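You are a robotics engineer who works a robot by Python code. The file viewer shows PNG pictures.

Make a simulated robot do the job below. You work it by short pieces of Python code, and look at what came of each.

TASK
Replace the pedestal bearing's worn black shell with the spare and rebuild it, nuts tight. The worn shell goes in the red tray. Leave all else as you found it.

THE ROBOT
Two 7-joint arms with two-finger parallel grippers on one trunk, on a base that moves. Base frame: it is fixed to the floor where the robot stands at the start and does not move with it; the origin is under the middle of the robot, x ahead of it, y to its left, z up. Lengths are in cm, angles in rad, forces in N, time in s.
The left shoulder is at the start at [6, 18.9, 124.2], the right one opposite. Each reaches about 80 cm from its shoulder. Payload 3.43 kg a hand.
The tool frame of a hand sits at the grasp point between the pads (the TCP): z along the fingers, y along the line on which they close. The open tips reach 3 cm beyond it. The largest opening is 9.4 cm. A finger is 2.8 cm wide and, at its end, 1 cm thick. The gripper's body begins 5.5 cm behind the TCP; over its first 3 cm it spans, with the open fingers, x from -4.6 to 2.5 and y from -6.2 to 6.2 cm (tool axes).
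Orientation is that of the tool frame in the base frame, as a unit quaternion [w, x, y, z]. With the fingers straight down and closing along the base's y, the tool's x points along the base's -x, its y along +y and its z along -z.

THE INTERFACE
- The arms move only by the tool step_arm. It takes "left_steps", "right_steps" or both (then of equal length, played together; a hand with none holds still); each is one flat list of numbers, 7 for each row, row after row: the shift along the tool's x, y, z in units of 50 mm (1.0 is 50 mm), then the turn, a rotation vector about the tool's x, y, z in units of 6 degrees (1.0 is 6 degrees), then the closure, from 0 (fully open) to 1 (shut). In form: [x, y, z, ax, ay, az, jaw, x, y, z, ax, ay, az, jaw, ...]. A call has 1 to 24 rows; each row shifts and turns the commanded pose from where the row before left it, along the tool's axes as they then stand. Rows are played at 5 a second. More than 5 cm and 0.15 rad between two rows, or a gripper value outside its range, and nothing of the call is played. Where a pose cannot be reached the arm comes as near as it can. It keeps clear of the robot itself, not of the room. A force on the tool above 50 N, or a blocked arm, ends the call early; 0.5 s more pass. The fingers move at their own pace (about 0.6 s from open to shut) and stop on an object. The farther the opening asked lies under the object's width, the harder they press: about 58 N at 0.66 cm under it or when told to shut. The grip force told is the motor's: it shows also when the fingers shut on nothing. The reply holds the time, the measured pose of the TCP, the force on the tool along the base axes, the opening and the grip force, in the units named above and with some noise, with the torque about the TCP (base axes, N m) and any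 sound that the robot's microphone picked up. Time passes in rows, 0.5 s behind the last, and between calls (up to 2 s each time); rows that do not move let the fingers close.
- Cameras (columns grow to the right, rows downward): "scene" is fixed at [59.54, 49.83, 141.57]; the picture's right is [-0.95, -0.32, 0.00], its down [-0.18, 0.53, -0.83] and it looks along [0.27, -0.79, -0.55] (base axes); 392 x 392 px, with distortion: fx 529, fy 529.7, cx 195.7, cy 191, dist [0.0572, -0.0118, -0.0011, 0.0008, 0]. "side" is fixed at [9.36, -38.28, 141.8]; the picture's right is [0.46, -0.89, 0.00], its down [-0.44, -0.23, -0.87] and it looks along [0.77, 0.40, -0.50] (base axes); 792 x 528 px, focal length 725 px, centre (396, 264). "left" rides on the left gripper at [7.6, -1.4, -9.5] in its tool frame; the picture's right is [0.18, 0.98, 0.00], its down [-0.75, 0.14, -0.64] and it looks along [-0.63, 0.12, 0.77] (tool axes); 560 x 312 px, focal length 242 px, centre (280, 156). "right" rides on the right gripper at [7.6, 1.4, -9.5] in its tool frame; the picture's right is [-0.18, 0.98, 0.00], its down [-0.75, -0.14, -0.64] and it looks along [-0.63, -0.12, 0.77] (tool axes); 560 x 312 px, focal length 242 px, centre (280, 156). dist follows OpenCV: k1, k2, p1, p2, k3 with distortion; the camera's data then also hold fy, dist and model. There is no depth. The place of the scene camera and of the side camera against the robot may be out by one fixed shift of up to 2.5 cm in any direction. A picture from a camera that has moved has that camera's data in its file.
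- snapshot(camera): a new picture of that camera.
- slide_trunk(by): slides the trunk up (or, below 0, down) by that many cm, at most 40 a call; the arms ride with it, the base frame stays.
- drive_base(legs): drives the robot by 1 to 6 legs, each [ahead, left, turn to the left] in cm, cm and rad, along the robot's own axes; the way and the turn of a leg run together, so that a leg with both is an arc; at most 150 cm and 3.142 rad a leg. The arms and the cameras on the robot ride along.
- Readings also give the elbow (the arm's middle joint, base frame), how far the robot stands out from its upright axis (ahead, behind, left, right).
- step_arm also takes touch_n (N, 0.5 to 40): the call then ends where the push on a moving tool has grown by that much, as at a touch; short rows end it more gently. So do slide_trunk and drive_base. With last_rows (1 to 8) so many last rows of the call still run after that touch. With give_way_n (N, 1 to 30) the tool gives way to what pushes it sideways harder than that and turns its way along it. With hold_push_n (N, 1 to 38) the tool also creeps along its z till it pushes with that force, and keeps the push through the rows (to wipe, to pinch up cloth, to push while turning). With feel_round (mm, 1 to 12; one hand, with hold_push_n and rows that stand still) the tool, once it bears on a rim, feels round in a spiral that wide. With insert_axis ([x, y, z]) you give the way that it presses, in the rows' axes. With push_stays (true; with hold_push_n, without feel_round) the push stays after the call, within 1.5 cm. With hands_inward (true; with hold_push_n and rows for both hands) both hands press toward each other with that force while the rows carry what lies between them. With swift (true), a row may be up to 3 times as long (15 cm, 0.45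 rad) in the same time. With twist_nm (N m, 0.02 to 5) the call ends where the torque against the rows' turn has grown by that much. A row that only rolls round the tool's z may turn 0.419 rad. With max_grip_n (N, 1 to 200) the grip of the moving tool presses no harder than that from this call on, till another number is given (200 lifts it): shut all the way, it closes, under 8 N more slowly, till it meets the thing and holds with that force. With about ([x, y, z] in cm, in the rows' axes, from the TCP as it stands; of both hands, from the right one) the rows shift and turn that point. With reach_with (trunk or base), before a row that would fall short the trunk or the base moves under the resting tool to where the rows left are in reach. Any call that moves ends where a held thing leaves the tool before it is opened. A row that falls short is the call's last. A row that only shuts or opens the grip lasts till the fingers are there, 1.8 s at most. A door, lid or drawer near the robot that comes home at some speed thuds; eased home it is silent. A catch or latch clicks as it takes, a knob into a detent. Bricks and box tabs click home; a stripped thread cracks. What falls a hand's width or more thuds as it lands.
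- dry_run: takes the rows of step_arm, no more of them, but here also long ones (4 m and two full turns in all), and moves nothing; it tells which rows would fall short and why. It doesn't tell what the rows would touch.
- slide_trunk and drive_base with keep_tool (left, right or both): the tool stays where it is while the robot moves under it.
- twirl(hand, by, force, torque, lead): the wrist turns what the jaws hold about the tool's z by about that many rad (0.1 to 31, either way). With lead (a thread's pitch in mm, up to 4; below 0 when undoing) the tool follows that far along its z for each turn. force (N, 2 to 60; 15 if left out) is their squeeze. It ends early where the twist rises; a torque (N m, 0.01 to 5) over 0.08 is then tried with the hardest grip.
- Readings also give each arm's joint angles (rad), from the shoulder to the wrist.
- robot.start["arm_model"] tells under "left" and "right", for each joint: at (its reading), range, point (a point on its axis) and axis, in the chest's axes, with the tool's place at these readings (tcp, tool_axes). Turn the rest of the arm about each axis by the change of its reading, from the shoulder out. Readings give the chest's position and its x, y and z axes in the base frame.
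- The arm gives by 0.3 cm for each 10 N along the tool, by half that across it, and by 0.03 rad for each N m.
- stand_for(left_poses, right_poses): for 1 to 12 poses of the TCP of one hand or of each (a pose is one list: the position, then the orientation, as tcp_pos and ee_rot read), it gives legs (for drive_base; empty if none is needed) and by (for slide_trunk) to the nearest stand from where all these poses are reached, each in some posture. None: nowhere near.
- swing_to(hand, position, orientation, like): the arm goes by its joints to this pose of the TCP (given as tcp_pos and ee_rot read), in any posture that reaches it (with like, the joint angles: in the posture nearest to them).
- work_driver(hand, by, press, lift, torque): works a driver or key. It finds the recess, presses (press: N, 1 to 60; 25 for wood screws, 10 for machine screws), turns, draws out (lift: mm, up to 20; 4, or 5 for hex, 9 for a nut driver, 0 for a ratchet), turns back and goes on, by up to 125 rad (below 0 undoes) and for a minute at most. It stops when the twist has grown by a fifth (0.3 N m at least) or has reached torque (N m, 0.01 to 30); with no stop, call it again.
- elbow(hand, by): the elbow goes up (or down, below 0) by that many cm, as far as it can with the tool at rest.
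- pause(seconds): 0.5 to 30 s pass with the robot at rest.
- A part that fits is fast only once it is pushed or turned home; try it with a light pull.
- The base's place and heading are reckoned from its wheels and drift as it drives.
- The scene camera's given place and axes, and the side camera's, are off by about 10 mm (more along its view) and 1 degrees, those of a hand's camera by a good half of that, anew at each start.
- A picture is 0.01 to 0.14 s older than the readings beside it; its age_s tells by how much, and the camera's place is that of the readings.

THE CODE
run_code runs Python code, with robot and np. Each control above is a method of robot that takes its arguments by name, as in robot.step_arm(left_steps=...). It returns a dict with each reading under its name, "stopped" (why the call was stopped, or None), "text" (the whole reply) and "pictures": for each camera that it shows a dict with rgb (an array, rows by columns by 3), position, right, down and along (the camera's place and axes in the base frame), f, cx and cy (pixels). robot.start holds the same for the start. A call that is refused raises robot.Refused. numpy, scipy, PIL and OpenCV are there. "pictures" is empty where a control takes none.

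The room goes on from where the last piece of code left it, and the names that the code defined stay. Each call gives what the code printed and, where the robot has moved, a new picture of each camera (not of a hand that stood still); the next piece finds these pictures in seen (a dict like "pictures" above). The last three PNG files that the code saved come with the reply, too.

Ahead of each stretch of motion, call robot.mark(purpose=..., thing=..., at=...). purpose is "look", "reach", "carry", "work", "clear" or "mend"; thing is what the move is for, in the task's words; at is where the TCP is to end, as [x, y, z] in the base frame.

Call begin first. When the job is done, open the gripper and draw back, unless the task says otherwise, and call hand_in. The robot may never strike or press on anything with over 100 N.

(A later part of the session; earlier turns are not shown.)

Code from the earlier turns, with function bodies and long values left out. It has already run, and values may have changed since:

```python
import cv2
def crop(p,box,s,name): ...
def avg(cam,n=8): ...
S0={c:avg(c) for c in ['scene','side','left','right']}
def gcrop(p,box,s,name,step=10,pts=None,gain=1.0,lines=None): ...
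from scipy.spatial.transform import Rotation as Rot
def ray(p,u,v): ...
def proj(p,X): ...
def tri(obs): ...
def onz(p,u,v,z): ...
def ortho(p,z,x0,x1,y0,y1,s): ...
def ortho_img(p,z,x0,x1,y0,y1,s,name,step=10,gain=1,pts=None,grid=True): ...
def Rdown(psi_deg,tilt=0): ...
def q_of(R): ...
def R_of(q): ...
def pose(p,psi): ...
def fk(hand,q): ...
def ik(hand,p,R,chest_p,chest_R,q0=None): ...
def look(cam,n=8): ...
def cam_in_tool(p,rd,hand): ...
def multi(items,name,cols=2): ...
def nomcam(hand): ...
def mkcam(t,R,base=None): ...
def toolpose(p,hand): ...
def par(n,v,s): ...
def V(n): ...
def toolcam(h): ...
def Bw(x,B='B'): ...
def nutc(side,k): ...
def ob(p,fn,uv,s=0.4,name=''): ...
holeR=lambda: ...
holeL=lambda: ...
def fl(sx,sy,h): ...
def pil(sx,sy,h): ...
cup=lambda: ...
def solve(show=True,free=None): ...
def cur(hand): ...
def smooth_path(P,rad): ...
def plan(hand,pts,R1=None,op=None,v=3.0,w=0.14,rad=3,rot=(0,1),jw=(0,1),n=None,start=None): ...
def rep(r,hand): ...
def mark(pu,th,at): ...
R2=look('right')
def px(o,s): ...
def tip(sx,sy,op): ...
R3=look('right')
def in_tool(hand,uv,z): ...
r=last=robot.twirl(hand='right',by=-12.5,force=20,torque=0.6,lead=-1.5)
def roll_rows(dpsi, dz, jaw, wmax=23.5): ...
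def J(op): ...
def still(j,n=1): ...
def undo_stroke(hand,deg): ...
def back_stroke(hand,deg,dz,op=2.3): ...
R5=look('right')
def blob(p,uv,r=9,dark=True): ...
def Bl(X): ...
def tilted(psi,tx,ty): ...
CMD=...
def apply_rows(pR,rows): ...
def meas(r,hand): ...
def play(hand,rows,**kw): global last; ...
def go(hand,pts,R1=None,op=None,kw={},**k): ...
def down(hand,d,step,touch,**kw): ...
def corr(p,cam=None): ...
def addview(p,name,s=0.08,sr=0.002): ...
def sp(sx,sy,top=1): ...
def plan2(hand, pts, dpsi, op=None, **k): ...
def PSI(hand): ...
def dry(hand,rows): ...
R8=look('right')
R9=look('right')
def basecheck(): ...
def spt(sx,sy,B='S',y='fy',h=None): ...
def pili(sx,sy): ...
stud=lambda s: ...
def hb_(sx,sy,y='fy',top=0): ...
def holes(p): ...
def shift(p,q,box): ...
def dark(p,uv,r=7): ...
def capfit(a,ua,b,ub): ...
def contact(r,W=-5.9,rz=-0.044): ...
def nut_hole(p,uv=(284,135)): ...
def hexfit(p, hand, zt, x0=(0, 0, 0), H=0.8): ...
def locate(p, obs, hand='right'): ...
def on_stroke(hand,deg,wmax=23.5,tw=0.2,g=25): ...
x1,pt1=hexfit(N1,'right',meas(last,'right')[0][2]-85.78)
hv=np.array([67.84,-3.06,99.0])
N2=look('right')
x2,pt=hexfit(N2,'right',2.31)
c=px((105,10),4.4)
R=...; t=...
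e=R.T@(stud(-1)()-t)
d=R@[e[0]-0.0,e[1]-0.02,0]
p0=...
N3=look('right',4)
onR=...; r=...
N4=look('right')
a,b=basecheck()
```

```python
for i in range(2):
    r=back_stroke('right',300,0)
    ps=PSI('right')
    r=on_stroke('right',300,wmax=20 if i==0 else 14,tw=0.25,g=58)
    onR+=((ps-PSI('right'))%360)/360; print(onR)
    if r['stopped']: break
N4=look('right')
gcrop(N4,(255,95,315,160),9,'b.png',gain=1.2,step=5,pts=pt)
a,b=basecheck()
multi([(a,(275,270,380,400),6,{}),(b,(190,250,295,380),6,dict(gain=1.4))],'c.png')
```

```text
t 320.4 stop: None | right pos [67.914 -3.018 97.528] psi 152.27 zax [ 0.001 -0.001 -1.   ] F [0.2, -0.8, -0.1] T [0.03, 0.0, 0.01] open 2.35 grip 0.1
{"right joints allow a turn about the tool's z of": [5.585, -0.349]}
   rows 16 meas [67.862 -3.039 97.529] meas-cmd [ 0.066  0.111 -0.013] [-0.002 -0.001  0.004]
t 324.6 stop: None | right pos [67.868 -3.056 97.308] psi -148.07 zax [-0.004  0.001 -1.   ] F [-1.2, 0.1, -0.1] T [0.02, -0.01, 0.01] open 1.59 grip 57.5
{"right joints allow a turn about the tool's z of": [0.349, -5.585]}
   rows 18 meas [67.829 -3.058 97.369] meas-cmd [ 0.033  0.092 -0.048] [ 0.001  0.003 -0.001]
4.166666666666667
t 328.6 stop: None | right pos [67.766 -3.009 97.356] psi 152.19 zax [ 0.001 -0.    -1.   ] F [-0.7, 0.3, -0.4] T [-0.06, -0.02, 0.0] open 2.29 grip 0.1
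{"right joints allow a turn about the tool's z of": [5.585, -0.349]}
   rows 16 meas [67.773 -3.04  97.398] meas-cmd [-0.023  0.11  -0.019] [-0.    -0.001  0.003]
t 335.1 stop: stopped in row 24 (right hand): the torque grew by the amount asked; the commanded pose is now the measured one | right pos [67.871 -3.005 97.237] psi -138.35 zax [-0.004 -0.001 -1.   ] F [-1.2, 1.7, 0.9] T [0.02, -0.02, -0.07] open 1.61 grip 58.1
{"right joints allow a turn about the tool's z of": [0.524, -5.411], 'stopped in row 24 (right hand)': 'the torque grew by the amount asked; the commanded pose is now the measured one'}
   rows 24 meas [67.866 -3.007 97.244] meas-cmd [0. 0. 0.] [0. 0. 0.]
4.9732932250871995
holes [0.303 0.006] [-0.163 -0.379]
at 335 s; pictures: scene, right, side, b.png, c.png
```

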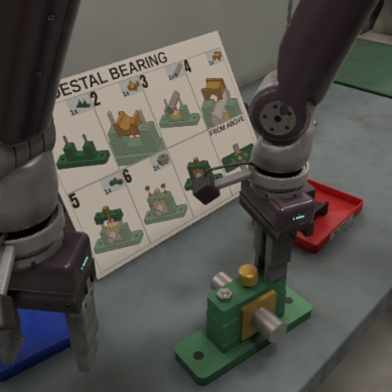

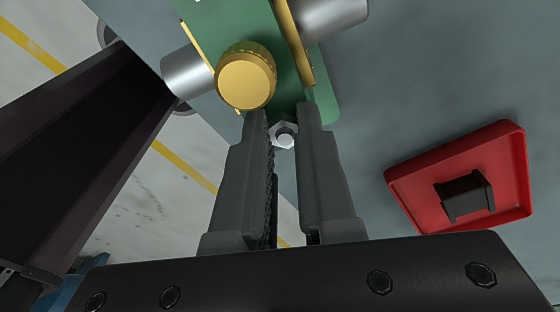

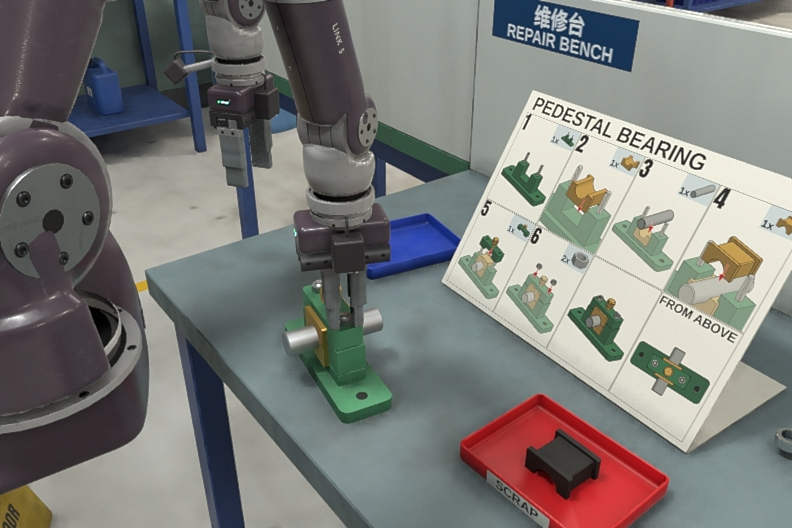

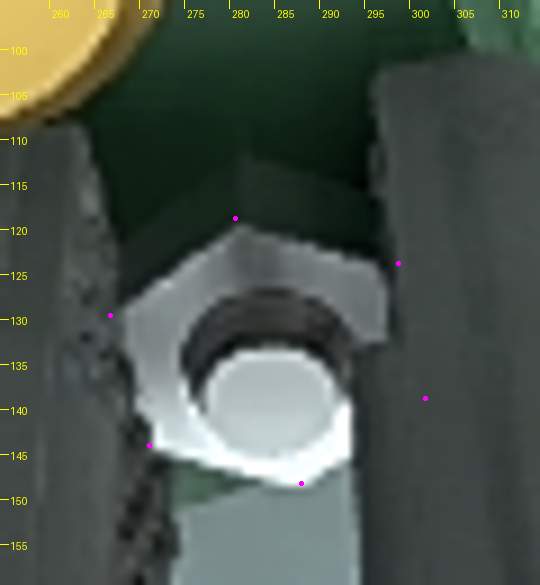

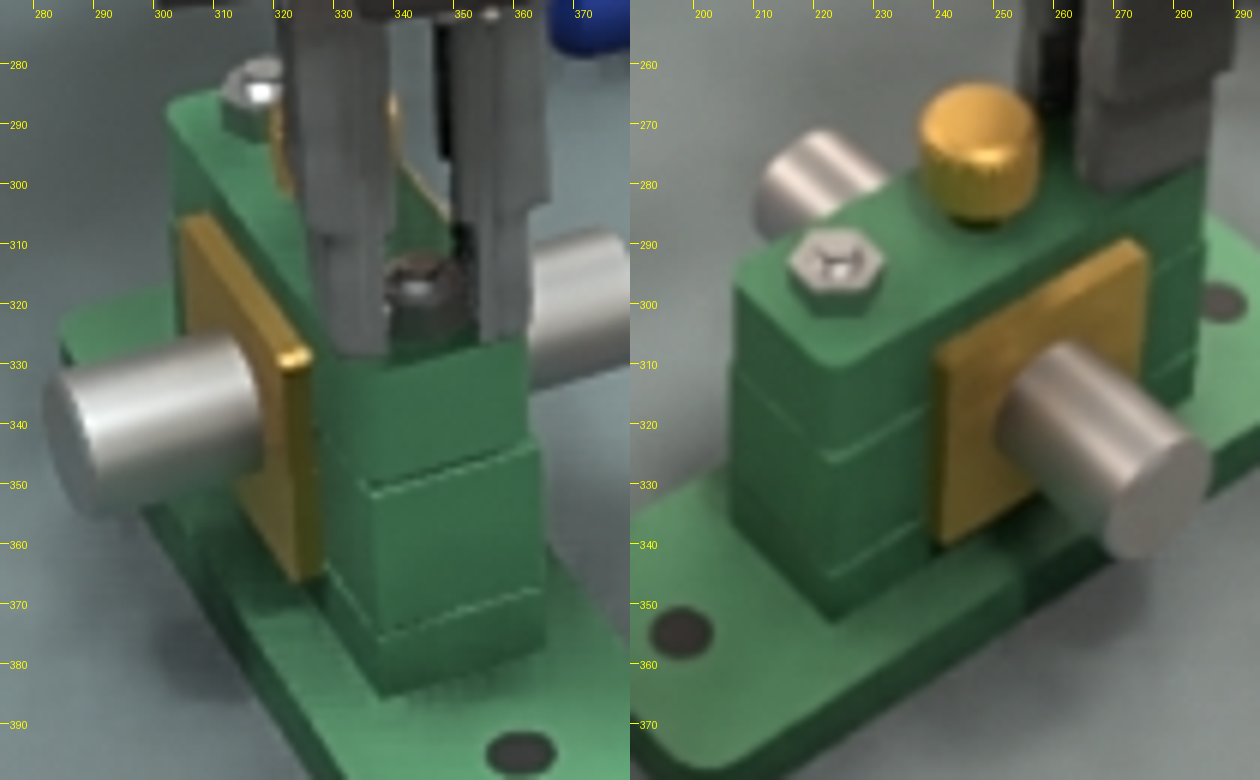

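```python
CMD['right']=(CMD['right'][0],CMD['right'][1])
r=back_stroke('right',180,-0.03)
ps=PSI('right')
r=play('right',still(1)+[[0,0,0.00125/5,0,0,3/6,1]]*20+still(1,2),max_grip_n=200,twist_nm=0.6)
onR+=(ps-PSI('right'))/360; print(onR)
N5=look('right'); print(hexfit(N5,'right',2.3)[0])
gcrop(N5,(255,95,315,160),9,'b.png',gain=2,step=5,pts=pt)
a,b=basecheck()
multi([(a,(275,270,380,400),6,{}),(b,(190,250,295,380),6,dict(gain=1.4))],'c.png')
```

```text
t 337.8 stop: None | right pos [67.954 -3.042 97.165] psi 42.19 zax [-0.003  0.002 -1.   ] F [-0.4, 0.2, -0.3] T [-0.02, 0.02, -0.01] open 2.27 grip 0.1
{"right joints allow a turn about the tool's z of": [3.665, -2.269]}
   rows 10 meas [67.932 -3.016 97.188] meas-cmd [ 0.067 -0.009 -0.026] [ 0.001 -0.     0.011]
t 345.7 stop: None | right pos [67.964 -3.053 97.271] psi -17.11 zax [-0.001 -0.    -1.   ] F [-0.8, -4.9, -0.3] T [-0.03, -0.2, 0.35] open 1.6 grip 58.4
{'left_mean force': [0.01, 0.54, -0.34], 'right_mean force': [-0.02, -3.5, 0.22], "right joints allow a turn about the tool's z of": [2.618, -3.316]}
   rows 23 meas [67.892 -3.077 97.261] meas-cmd [ 0.026 -0.069  0.072] [-0.    -0.002  0.022]
5.139960479426487
[ 0.122  0.006 -0.034]
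holes [ 0.329 -0.007] [-0.156 -0.418]
at 346 s; pictures: scene, right, side, b.png, c.png
```

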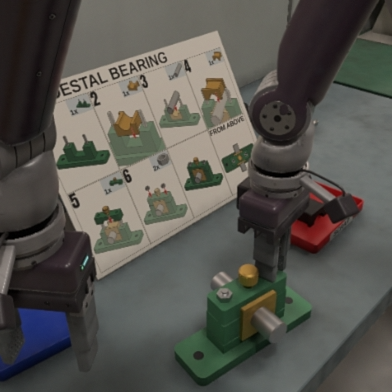

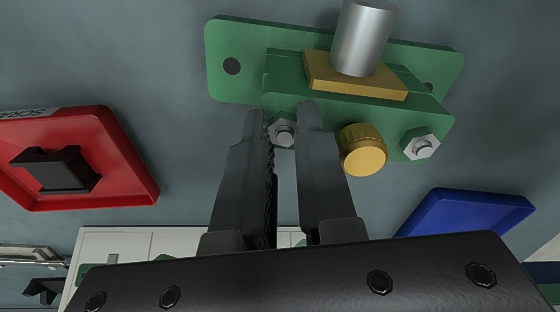

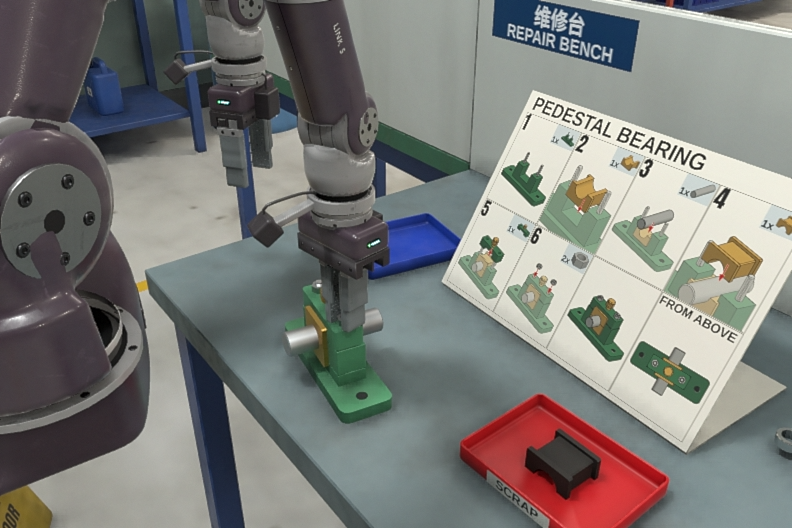

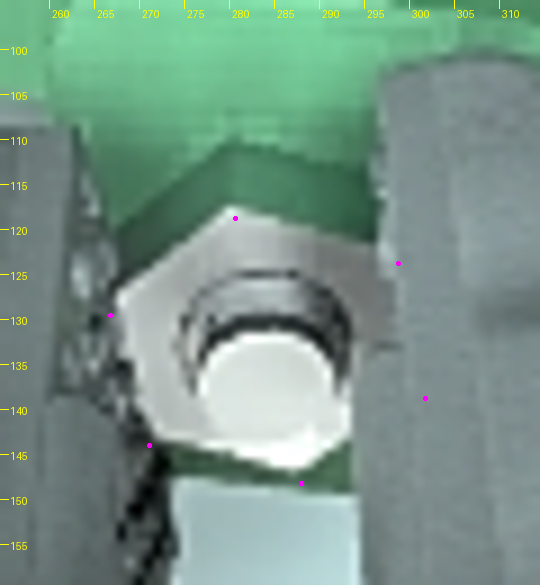

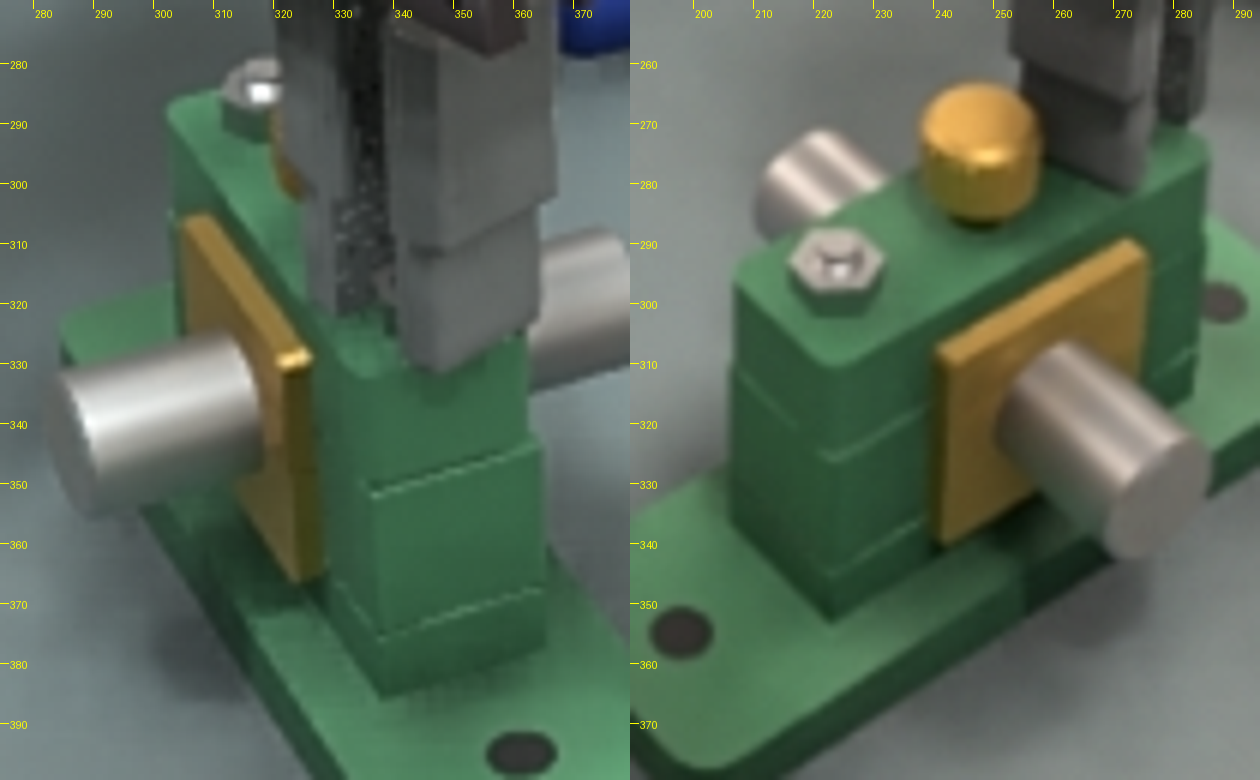

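```python
ps=PSI('right')
r=play('right',[[0,0,0.00125/5,0,0,3/6,1]]*10+still(1,2),twist_nm=0.35)
onR+=(ps-PSI('right'))/360; print(onR)
N5=look('right'); print(hexfit(N5,'right',2.3)[0])
gcrop(N5,(255,95,315,160),9,'b.png',gain=2,step=5,pts=pt)
a,b=basecheck()
```

```text
t 348.4 stop: stopped in row 6 (right hand): the torque grew by the amount asked; the commanded pose is now the measured one | right pos [67.839 -3.095 97.162] psi -30.78 zax [-0.004 -0.001 -1.   ] F [0.2, -4.3, 0.1] T [-0.01, -0.2, 0.1] open 1.6 grip 58.2
{"right joints allow a turn about the tool's z of": [2.443, -3.491], 'stopped in row 6 (right hand)': 'the torque grew by the amount asked; the commanded pose is now the measured one'}
   rows 12 meas [67.824 -3.102 97.206] meas-cmd [0. 0. 0.] [0. 0. 0.]
5.174490258319594
[ 0.101 -0.001 -0.014]
holes [ 0.347 -0.009] [-0.193 -0.392]
at 348 s; pictures: scene, right, side, b.png
```

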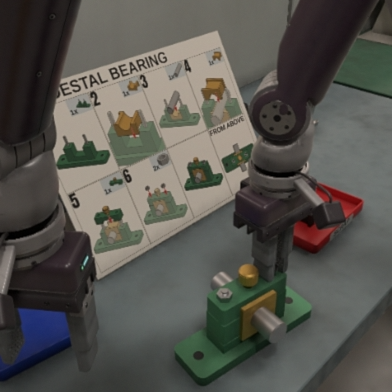

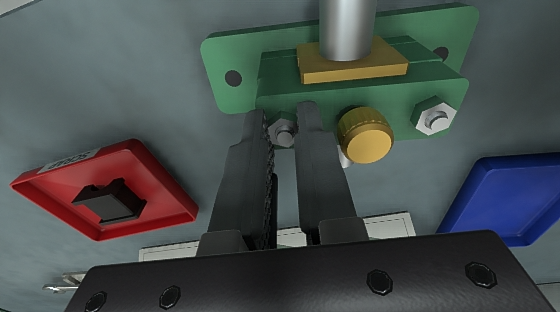

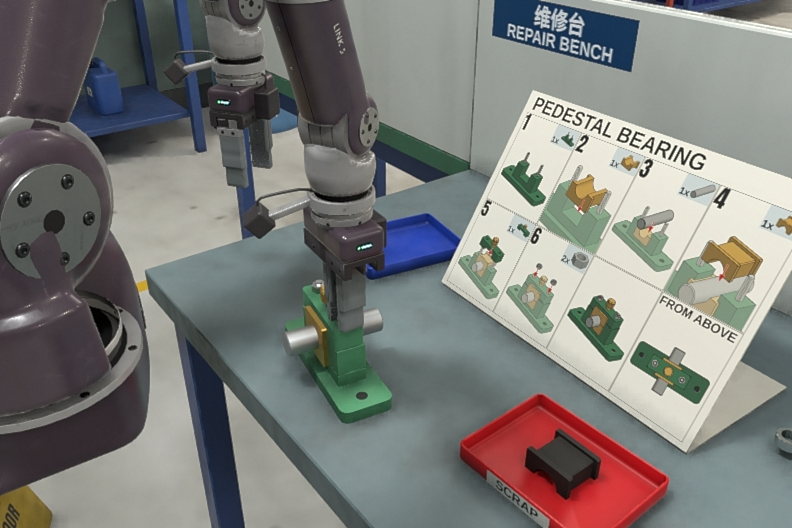

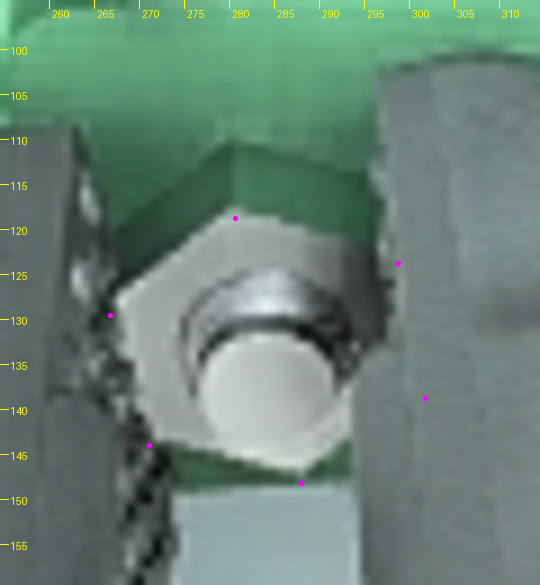

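```python
p0=CMD['right'][0]
mark('clear','right nut',p0)
play('right',still(J(2.4)))
tg=np.array([72.3,3.33,97.22])
mark('reach','left nut',tg)
go('right',[[p0[0],p0[1],101.3],[tg[0],tg[1],101.3],tg+[0,0,1.5]],Rdown(9.5),None,rot=(.2,.8),rad=[1.6,1.6],v=1.8)
N6=look('right'); x6,pt6=hexfit(N6,'right',meas(last,'right')[0][2]-94.9); print(x6)
gcrop(N6,(235,75,335,170),8,'a.png',gain=1.5,pts=pt6)
```

```text
t 349.4 stop: None | right pos [67.951 -3.142 97.342] psi -30.50 zax [-0.005 -0.    -1.   ] F [0.6, -0.2, 0.2] T [-0.01, -0.01, 0.01] open 2.41 grip 0.1
{'left_mean force': [0.2, -0.65, -0.15], 'right_mean force': [0.24, -0.53, -0.22], "right joints allow a turn about the tool's z of": [2.443, -3.491]}
   rows 1 meas [67.905 -3.121 97.306] meas-cmd [ 0.081 -0.018  0.1  ] [-0.     0.002  0.006]
t 351.9 stop: None | right pos [72.423  3.503 98.639] psi 9.35 zax [ 0.002 -0.002 -1.   ] F [-0.3, 0.4, 0.1] T [0.02, 0.01, -0.02] open 2.41 grip 0.2
{"right joints allow a turn about the tool's z of": [2.967, -2.967]}
   rows 11 meas [72.406  3.431 98.665] meas-cmd [ 0.106  0.101 -0.055] [-0.003 -0.002 -0.002]
[ 0.243 -0.024 -0.154]
at 352 s; pictures: scene, right, side, a.png
```

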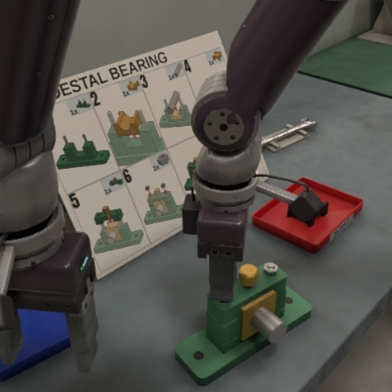

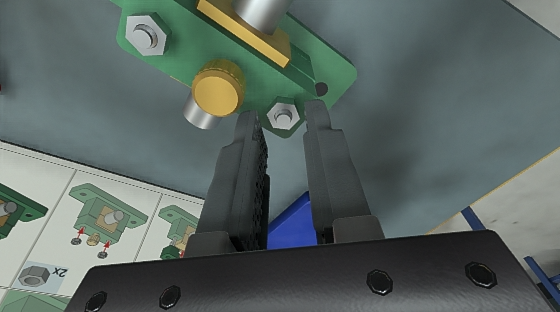

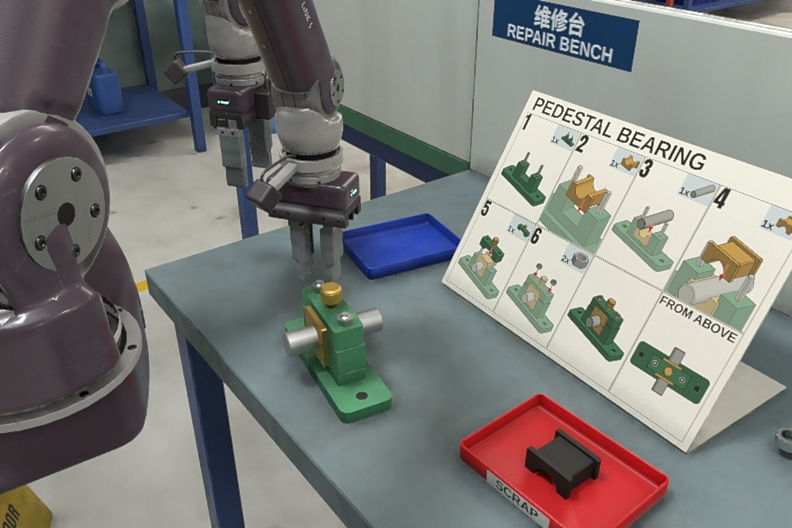

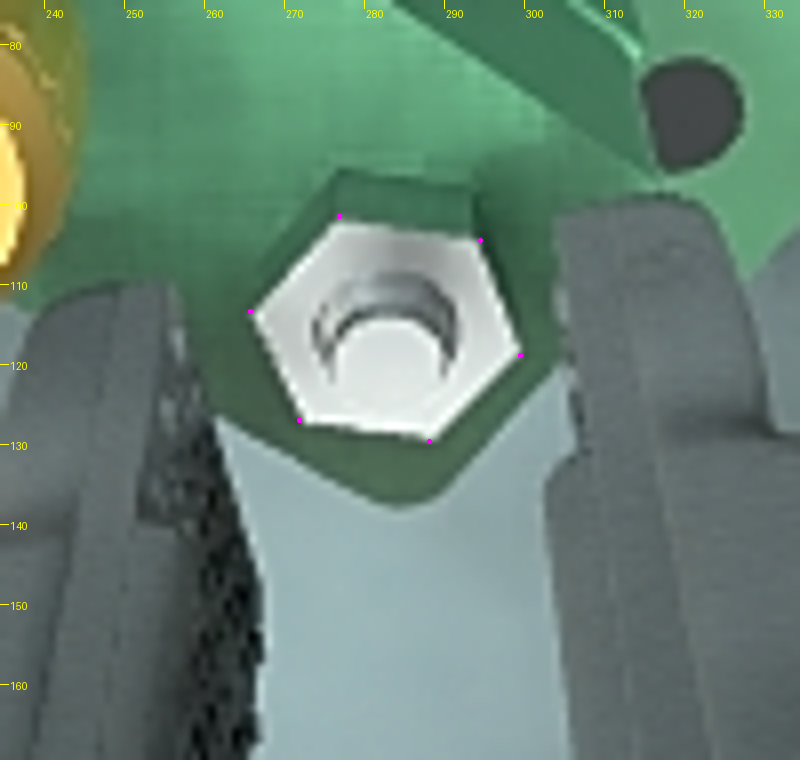

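```python
def nutang(p,side,z=94.88):
    t,R=toolpose(p,'right'); q=R.T@(np.r_[Bw([side*V('ds'),0,0])[:2],z]-t); ps=np.degrees(np.arctan2(-R[1,0],-R[0,0]))
    g=cv2.GaussianBlur(np.log(p['rgb'][...,2].astype(np.float32)+12),(0,0),0.6); cam=corr(toolcam('right'))
    from scipy.ndimage import map_coordinates
    from scipy.optimize import minimize
    def S(x):
        a=x[2]+np.radians(np.arange(7)*60); C=np.stack([x[0]+.99*np.cos(a),x[1]+.99*np.sin(a),np.full(7,q[2])],1)
        s=np.linspace(.1,.9,9)[None,:,None]; Q=C[:-1,None]*(1-s)+C[1:,None]*s; n=(C[:-1]+C[1:])/2-[x[0],x[1],q[2]]; n=(n/np.linalg.norm(n,axis=1)[:,None])[:,None]
        a_,b_=proj(cam,(Q-.05*n).reshape(-1,3)),proj(cam,(Q+.05*n).reshape(-1,3))
        return -(map_coordinates(g,a_.T[::-1],order=1)-map_coordinates(g,b_.T[::-1],order=1)).mean()
    best=min(((S([q[0]+dx,q[1]+dy,da]),[q[0]+dx,q[1]+dy,da]) for dx in np.arange(-.3,.31,.1) for dy in np.arange(-.3,.31,.1) for da in np.radians(np.arange(0,60,6))),key=lambda t:t[0])
    x=minimize(S,best[1],method='Nelder-Mead',options=dict(initial_simplex=np.array(best[1])+np.r_[np.zeros((1,3)),np.eye(3)*.04])).x
    return round((ps-np.degrees(x[2]))%60,1)
print('L start',nutang(R8,1),nutang(R5,1),'R start',nutang(R2,-1))
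print('L t287',nutang(N2,1),'t348',nutang(N5,1),'now',nutang(N6,1),' left at',-50.1%60-0)
print('R now',nutang(N6,-1),' left at',-30.8%60)
gcrop(N6,(110,0,330,150),5,'a.png',gain=1.3)
```

```text
L start 30.6 28.9 R start 24.9
L t287 10.3 t348 20.3 now 19.8  left at 9.899999999999999
R now 30.6  left at 29.2
at 352 s; pictures: a.png
```

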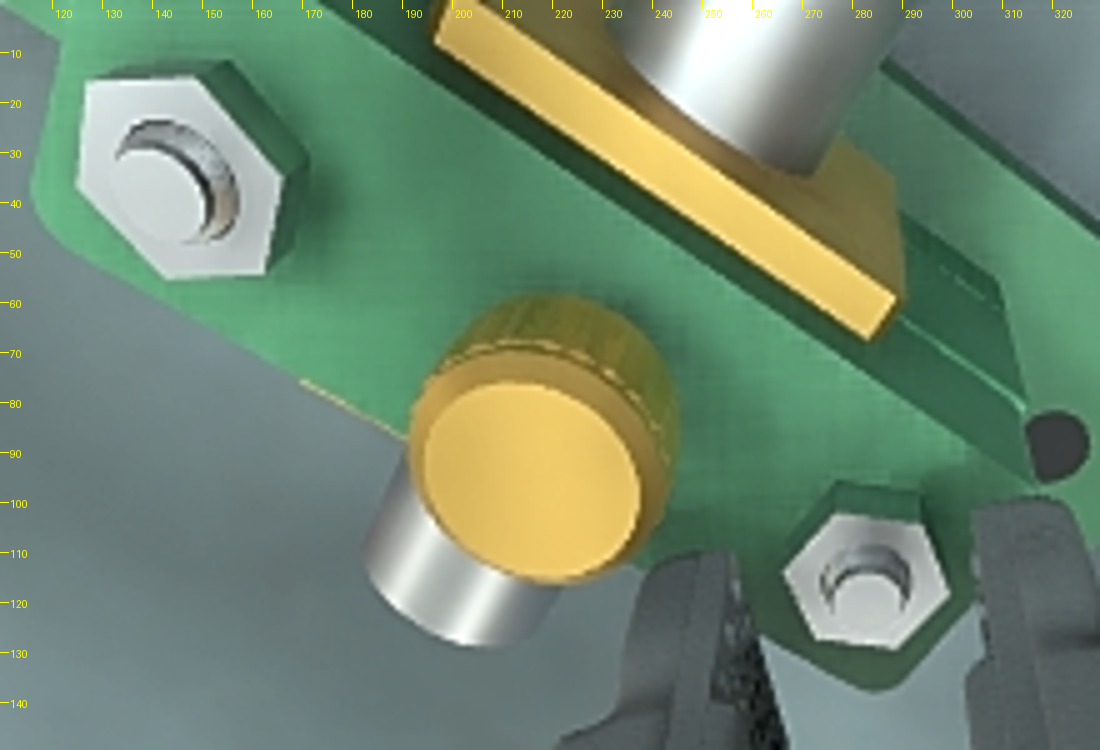

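```python
p0,R0=CMD['right']; d=R0@[0.17,-0.04,0]
tg=np.r_[(p0+d)[:2],97.22]
r=go('right',[tg+[0,0,.9],tg],Rdown(18.5),None,rot=(0,.5),rad=.5,v=.8)
mark('work','left nut',tg)
ps=PSI('right')
r=play('right',still(1)+[[0,0,0.00042*s/5,0,0,s/6,1] for s in [4]+[6]*9+[3]*13],twist_nm=0.7)
print('turned',ps-PSI('right'))
N7=look('right'); print(hexfit(N7,'right',2.3)[0],'R',nutang(N7,-1))
gcrop(N7,(130,20,400,230),4,'b.png',gain=1.6)
a,b=basecheck()
multi([(a,(275,270,380,400),6,{}),(b,(190,250,295,380),6,dict(gain=1.4))],'c.png')
```

```text
t 352.9 stop: None | right pos [72.306  3.338 97.256] psi 18.30 zax [-0.003 -0.003 -1.   ] F [0.2, 0.6, 0.1] T [0.02, 0.01, 0.02] open 2.41 grip 0.1
{"right joints allow a turn about the tool's z of": [3.142, -2.793]}
   rows 4 meas [72.293  3.279 97.268] meas-cmd [0.154 0.017 0.048] [-0.004  0.002 -0.006]
t 354.3 stop: stopped in row 4 (right hand): the torque grew by the amount asked; the commanded pose is now the measured one | right pos [72.291  3.35  97.191] psi 15.39 zax [ 0.001 -0.006 -1.   ] F [-0.1, 1.5, -1.0] T [0.12, 0.08, -0.12] open 1.59 grip 58.0
{"right joints allow a turn about the tool's z of": [2.967, -2.793], 'stopped in row 4 (right hand)': 'the torque grew by the amount asked; the commanded pose is now the measured one'}
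   rows 24 meas [72.28   3.285 97.221] meas-cmd [0. 0. 0.] [0. 0. 0.]
turned 3.048889950797122
[ 0.033 -0.011 -0.078] R 41.2
holes [0.359 0.001] [-0.211 -0.402]
at 354 s; pictures: scene, right, side, b.png, c.png
```

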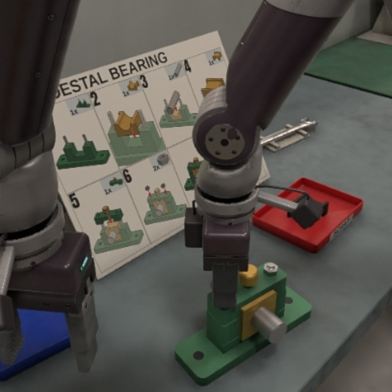

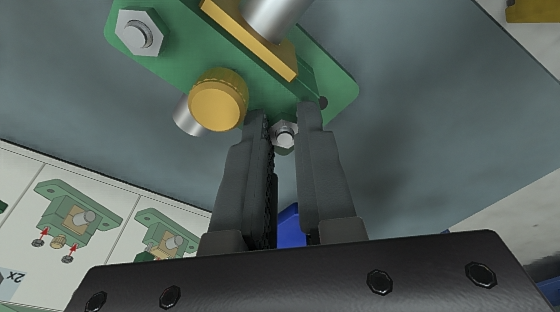

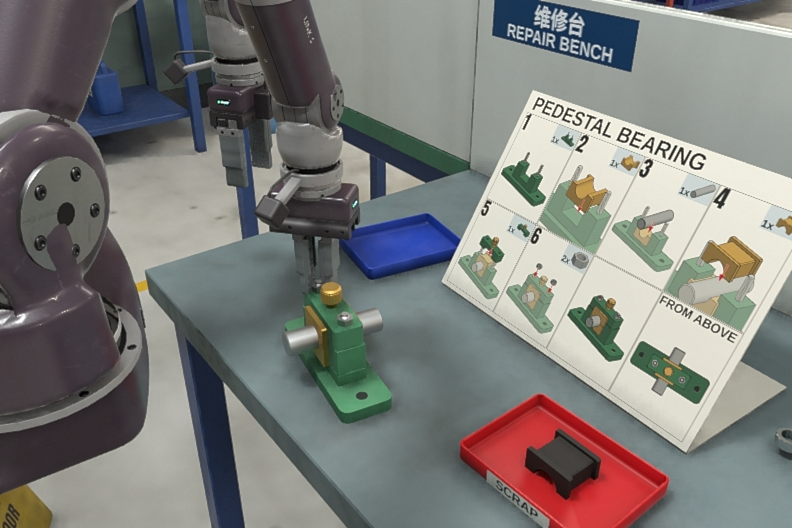

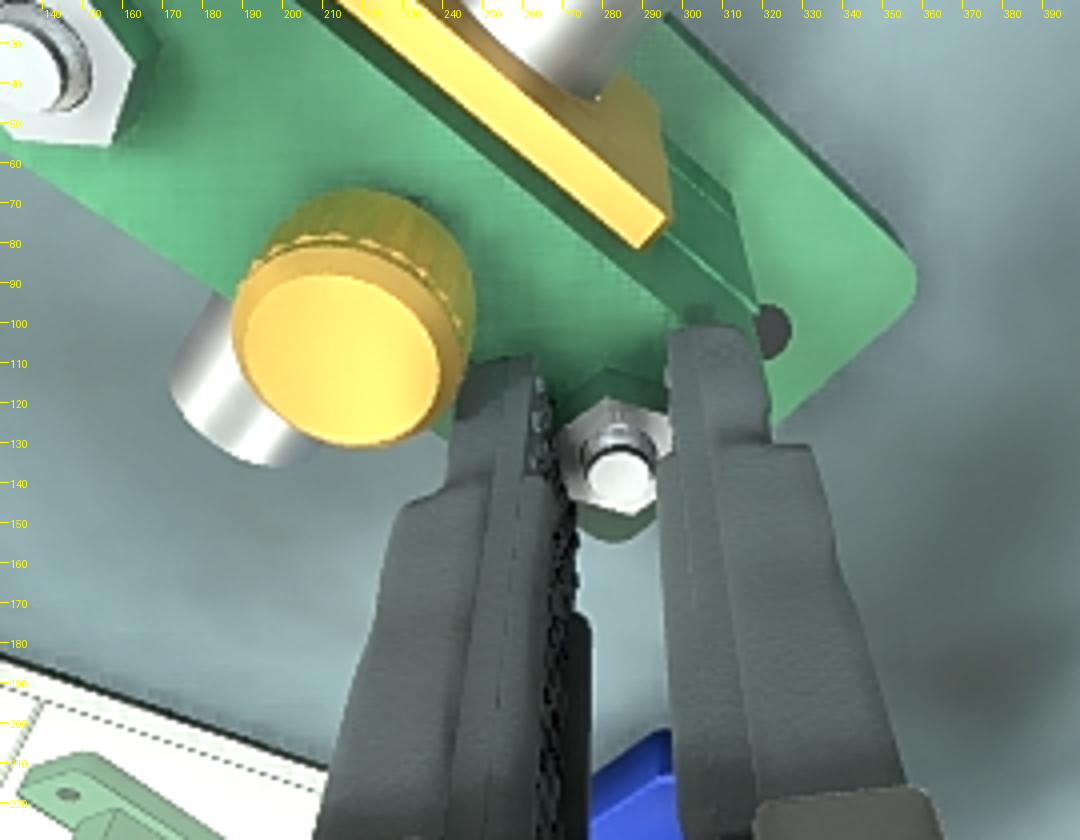

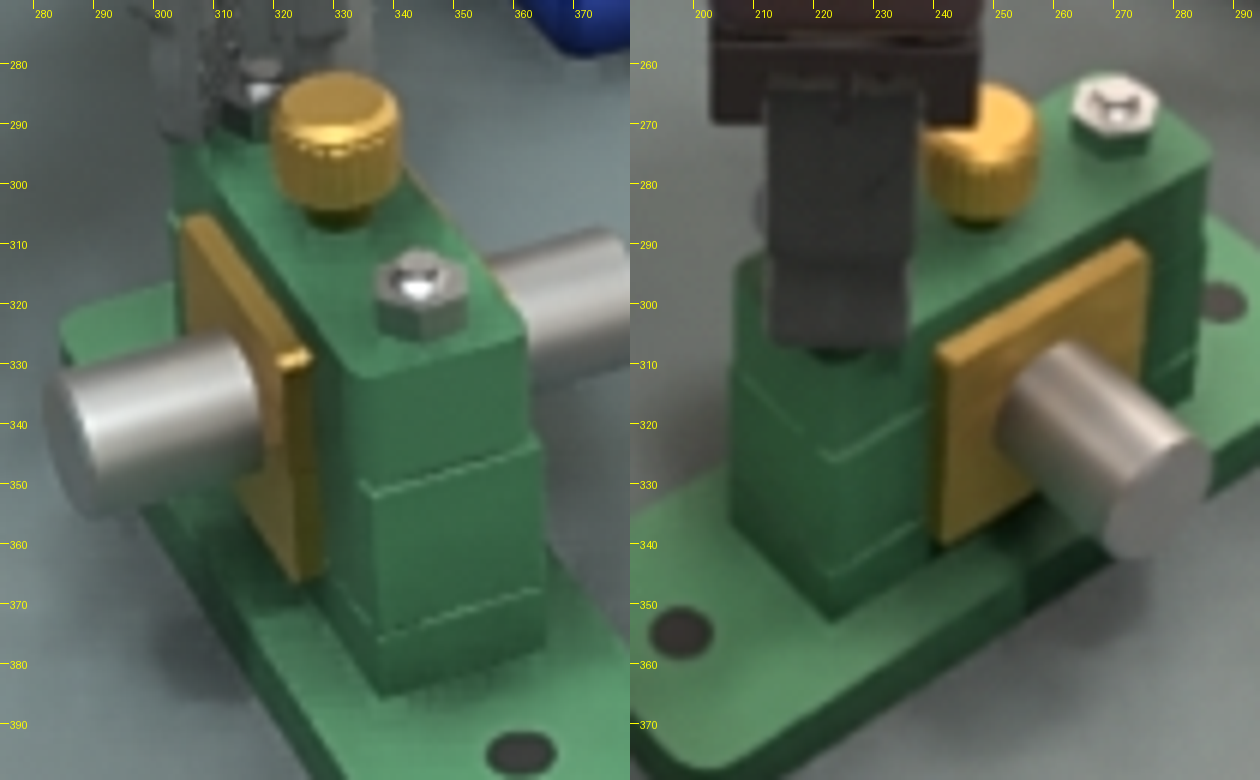

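```python
from scipy.ndimage import map_coordinates
from scipy.optimize import minimize
def hexang_corners(p,uvs,z=94.88):
    P=np.array([onz(corr(p),*q,z) for q in uvs]); m=P.mean(0); a=np.degrees(np.arctan2(*(P-m)[:,1::-1].T)); return np.degrees(np.angle(np.exp(6j*np.radians(a)).mean()))/6%60
gcrop(N7,(105,0,180,70),10,'a.png',gain=1.2,step=5)
multi([(R9,(260,108,308,156),11,dict(gain=1.5,step=5)),(N7,(260,108,308,156),11,dict(gain=1.3,step=5)),(R3,(260,108,308,156),11,dict(gain=1.3,step=5)),(N5,(260,108,308,156),11,dict(gain=2,step=5))],'b.png')
multi([(S0['side'],(298,274,368,360),9,{}),(a,(298,274,368,360),9,{})],'c.png')
```

```text
at 354 s; pictures: a.png, b.png, c.png
```

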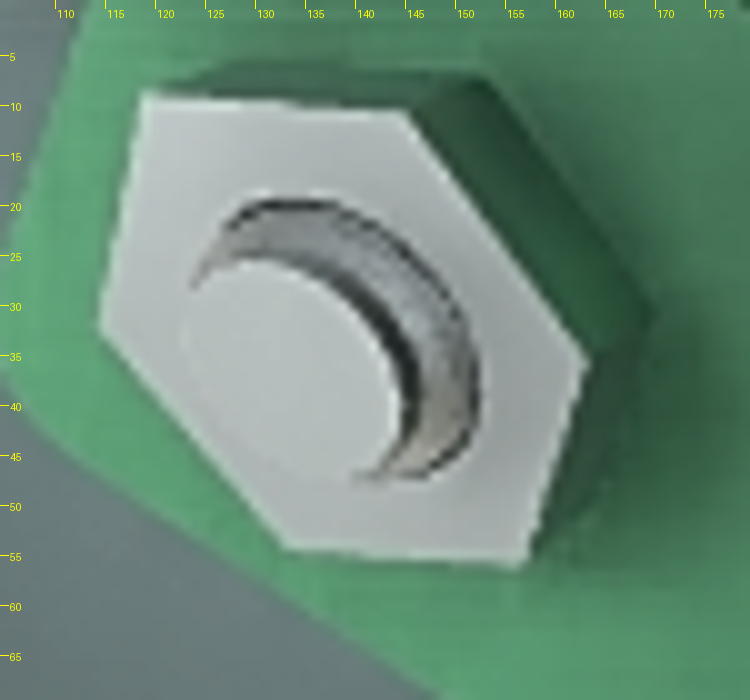

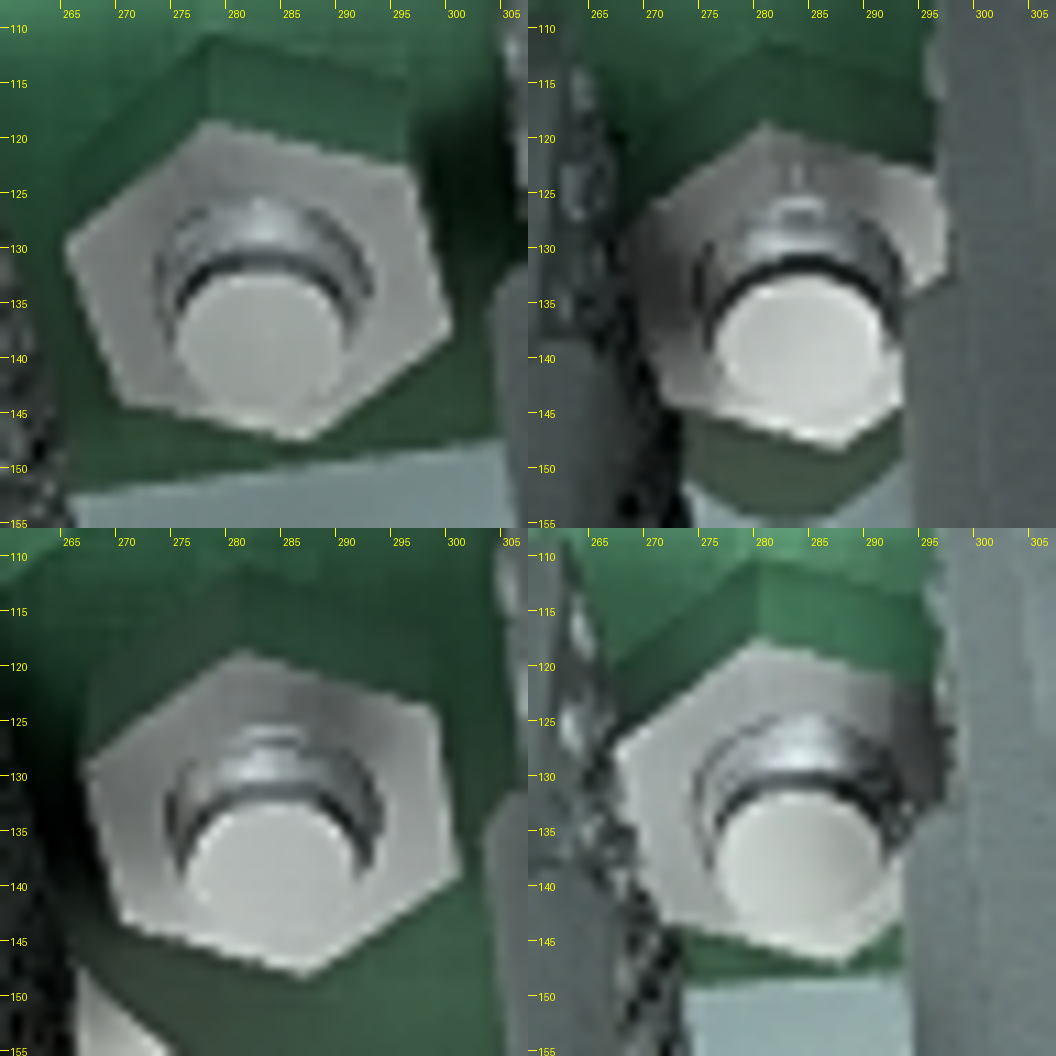

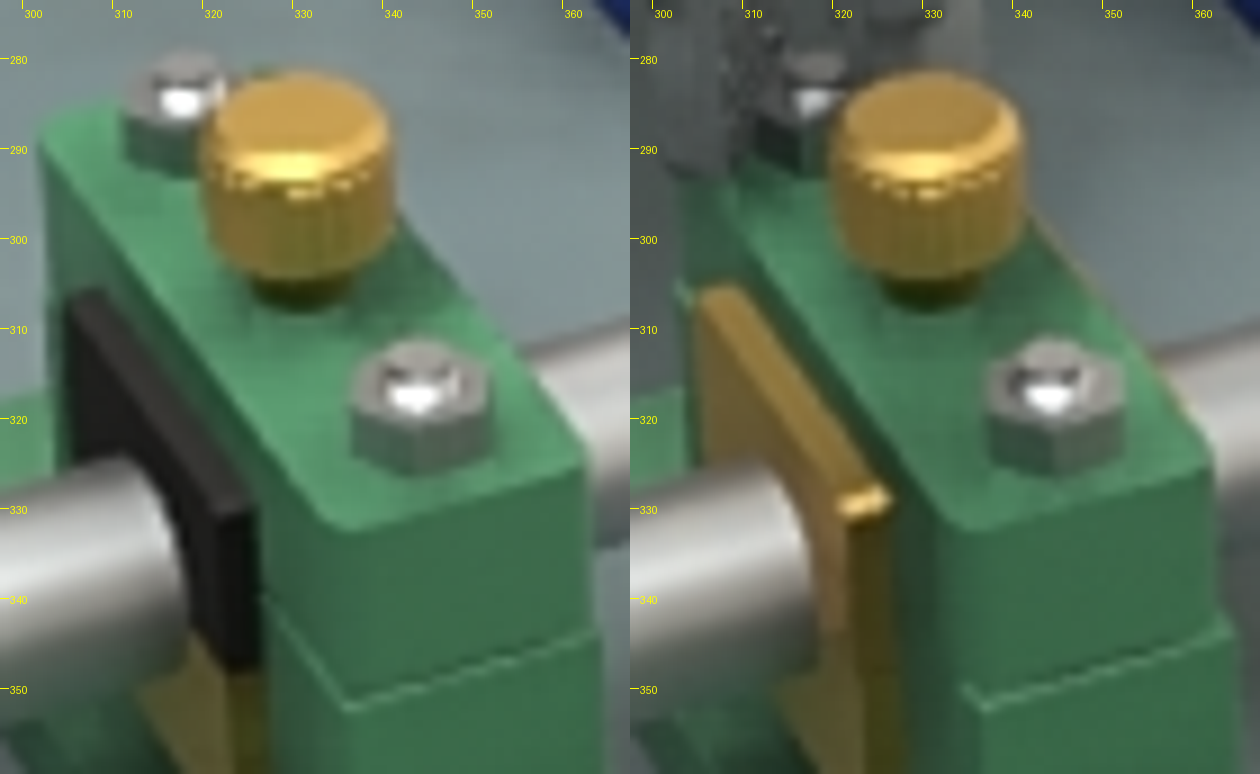

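```python
c=px((105,0),10); print('R angle',hexang_corners(N7,[c(*q) for q in [(143,90),(404,110),(590,362),(526,568),(285,549),(98,327)]]))
ps=PSI('right')
r=play('right',[[0,0,0,0,0,1.5/6,1]]*12+still(1,2),twist_nm=0.85)
print('turned',ps-PSI('right'))
N8=look('right'); print(hexfit(N8,'right',2.3)[0])
multi([(N8,(105,0,180,70),8,dict(gain=1.2,step=5)),(N8,(250,98,325,168),8,dict(gain=1.3,step=5))],'a.png')
a,b=basecheck()
```

```text
R angle 30.81406328892697
t 358.7 stop: None | right pos [72.258  3.425 97.272] psi -0.88 zax [ 0.005 -0.001 -1.   ] F [-0.9, 1.3, 2.5] T [0.18, 0.0, 0.7] open 1.7 grip 58.1
{'left_mean force': [-0.11, -0.09, 0.06], 'right_mean force': [-0.31, -0.62, 2.06], "right joints allow a turn about the tool's z of": [2.793, -3.142]}
   rows 14 meas [72.244  3.322 97.261] meas-cmd [-0.036  0.038  0.04 ] [ 0.004 -0.004  0.029]
turned 17.999778699720114
[ 0.001 -0.013 -0.164]
holes [ 0.315 -0.006] [-0.2   -0.369]
at 359 s; pictures: scene, right, side, a.png
```

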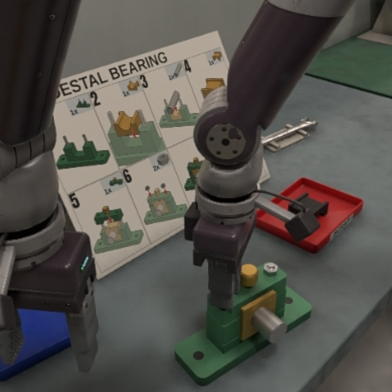

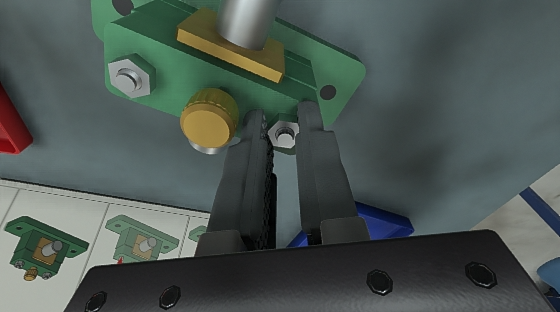

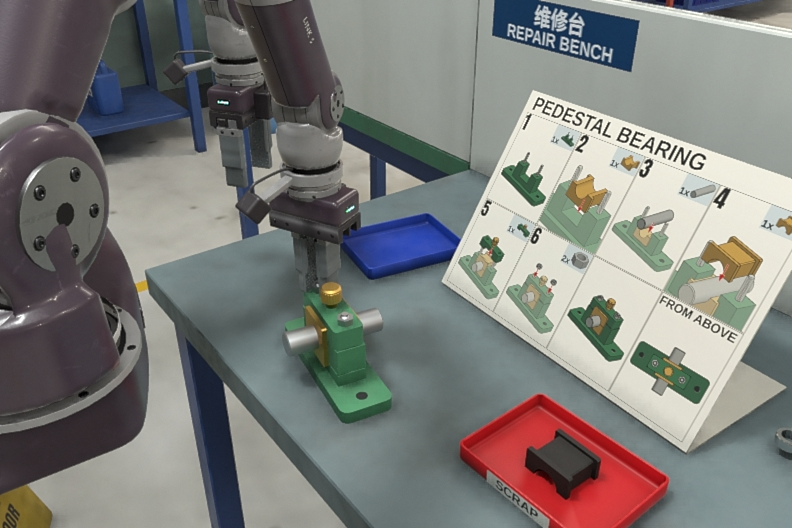

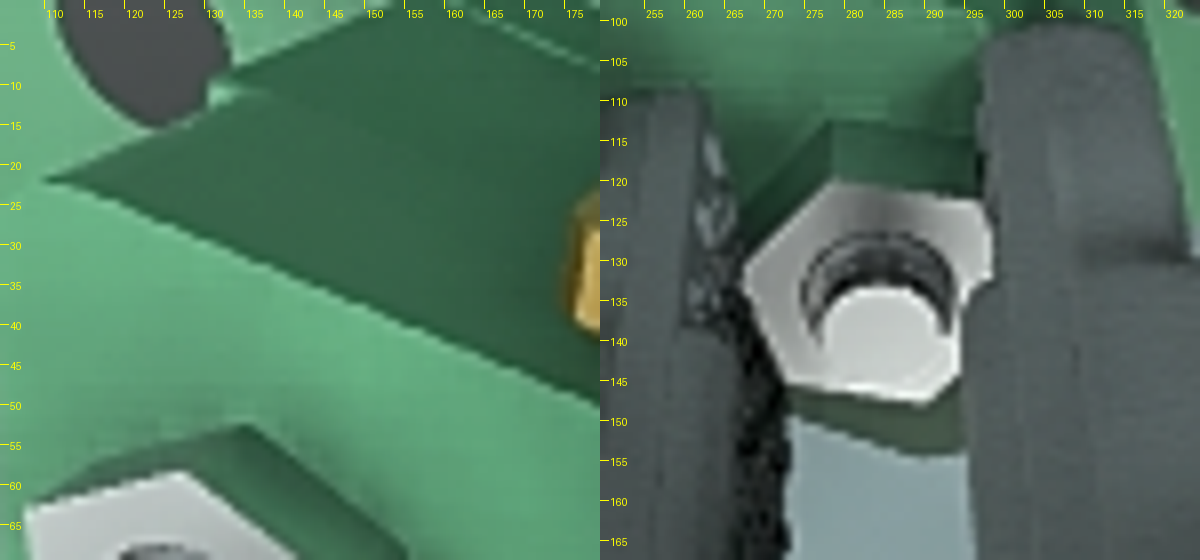

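```python
p0=CMD['right'][0]; end=np.array([57,-11,109.])
mark('clear','left nut',end)
play('right',still(J(2.4)))
N9=look('right',4)
go('right',[p0+[0,0,8],end],Rdown(-20),9.0,rot=(.25,1),jw=(.3,1),rad=3.5,v=3)
F={c_:look(c_) for c_ in ['side','scene','right']}
print('L',nutang(N9,1),'R',nutang(N9,-1),'| after',nutang(F['right'],1),nutang(F['right'],-1))
multi([(S0['side'],(275,270,405,430),5,{}),(F['side'],(275,270,405,430),5,{})],'a.png')
multi([(S0['scene'],(168,250,320,392),4.5,dict(gain=1.4)),(F['scene'],(168,250,320,392),4.5,dict(gain=1.4))],'b.png')
gcrop(F['right'],(280,0,540,170),4.5,'c.png',gain=1.2,step=20)
for n,cam,box in [('blue tray','side',(332,222,375,282)),('red tray','side',(455,415,500,490)),('card','side',(525,88,600,140)),('wrench','scene',(262,112,322,155))]: print(n,shift(S0[cam],F[cam],box))
```

```text
t 359.4 stop: None | right pos [72.224  3.247 97.15 ] psi -2.07 zax [ 0.002 -0.002 -1.   ] F [1.0, 1.0, -0.1] T [0.03, 0.05, 0.06] open 2.37 grip 0.2
{'left_mean force': [-0.16, 0.12, -0.04], 'right_mean force': [-0.03, 1.15, 0.94], "right joints allow a turn about the tool's z of": [2.793, -3.142]}
   rows 1 meas [72.222  3.203 97.195] meas-cmd [-0.058 -0.082 -0.026] [ 0.003 -0.002  0.009]
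t 363.1 stop: None | right pos [ 57.053 -11.019 108.923] psi -19.58 zax [ 0.003  0.002 -1.   ] F [0.0, 1.6, 0.1] T [0.01, 0.04, 0.0] open 9.04 grip 0.0
{"right joints allow a turn about the tool's z of": [2.967, -2.967]}
   rows 12 meas [ 56.951 -11.034 108.942] meas-cmd [-0.049 -0.034 -0.058] [ 0.003 -0.002  0.005]
L 8.4 R 31.0 | after 7.2 34.5
blue tray (array([0.  , 0.25]), 0.73)
red tray (array([ 0.5  , -0.125]), 0.91)
card (array([0., 0.]), 1.0)
wrench (array([0., 0.]), 1.0)
at 363 s; pictures: scene, right, side, a.png, b.png, c.png
```

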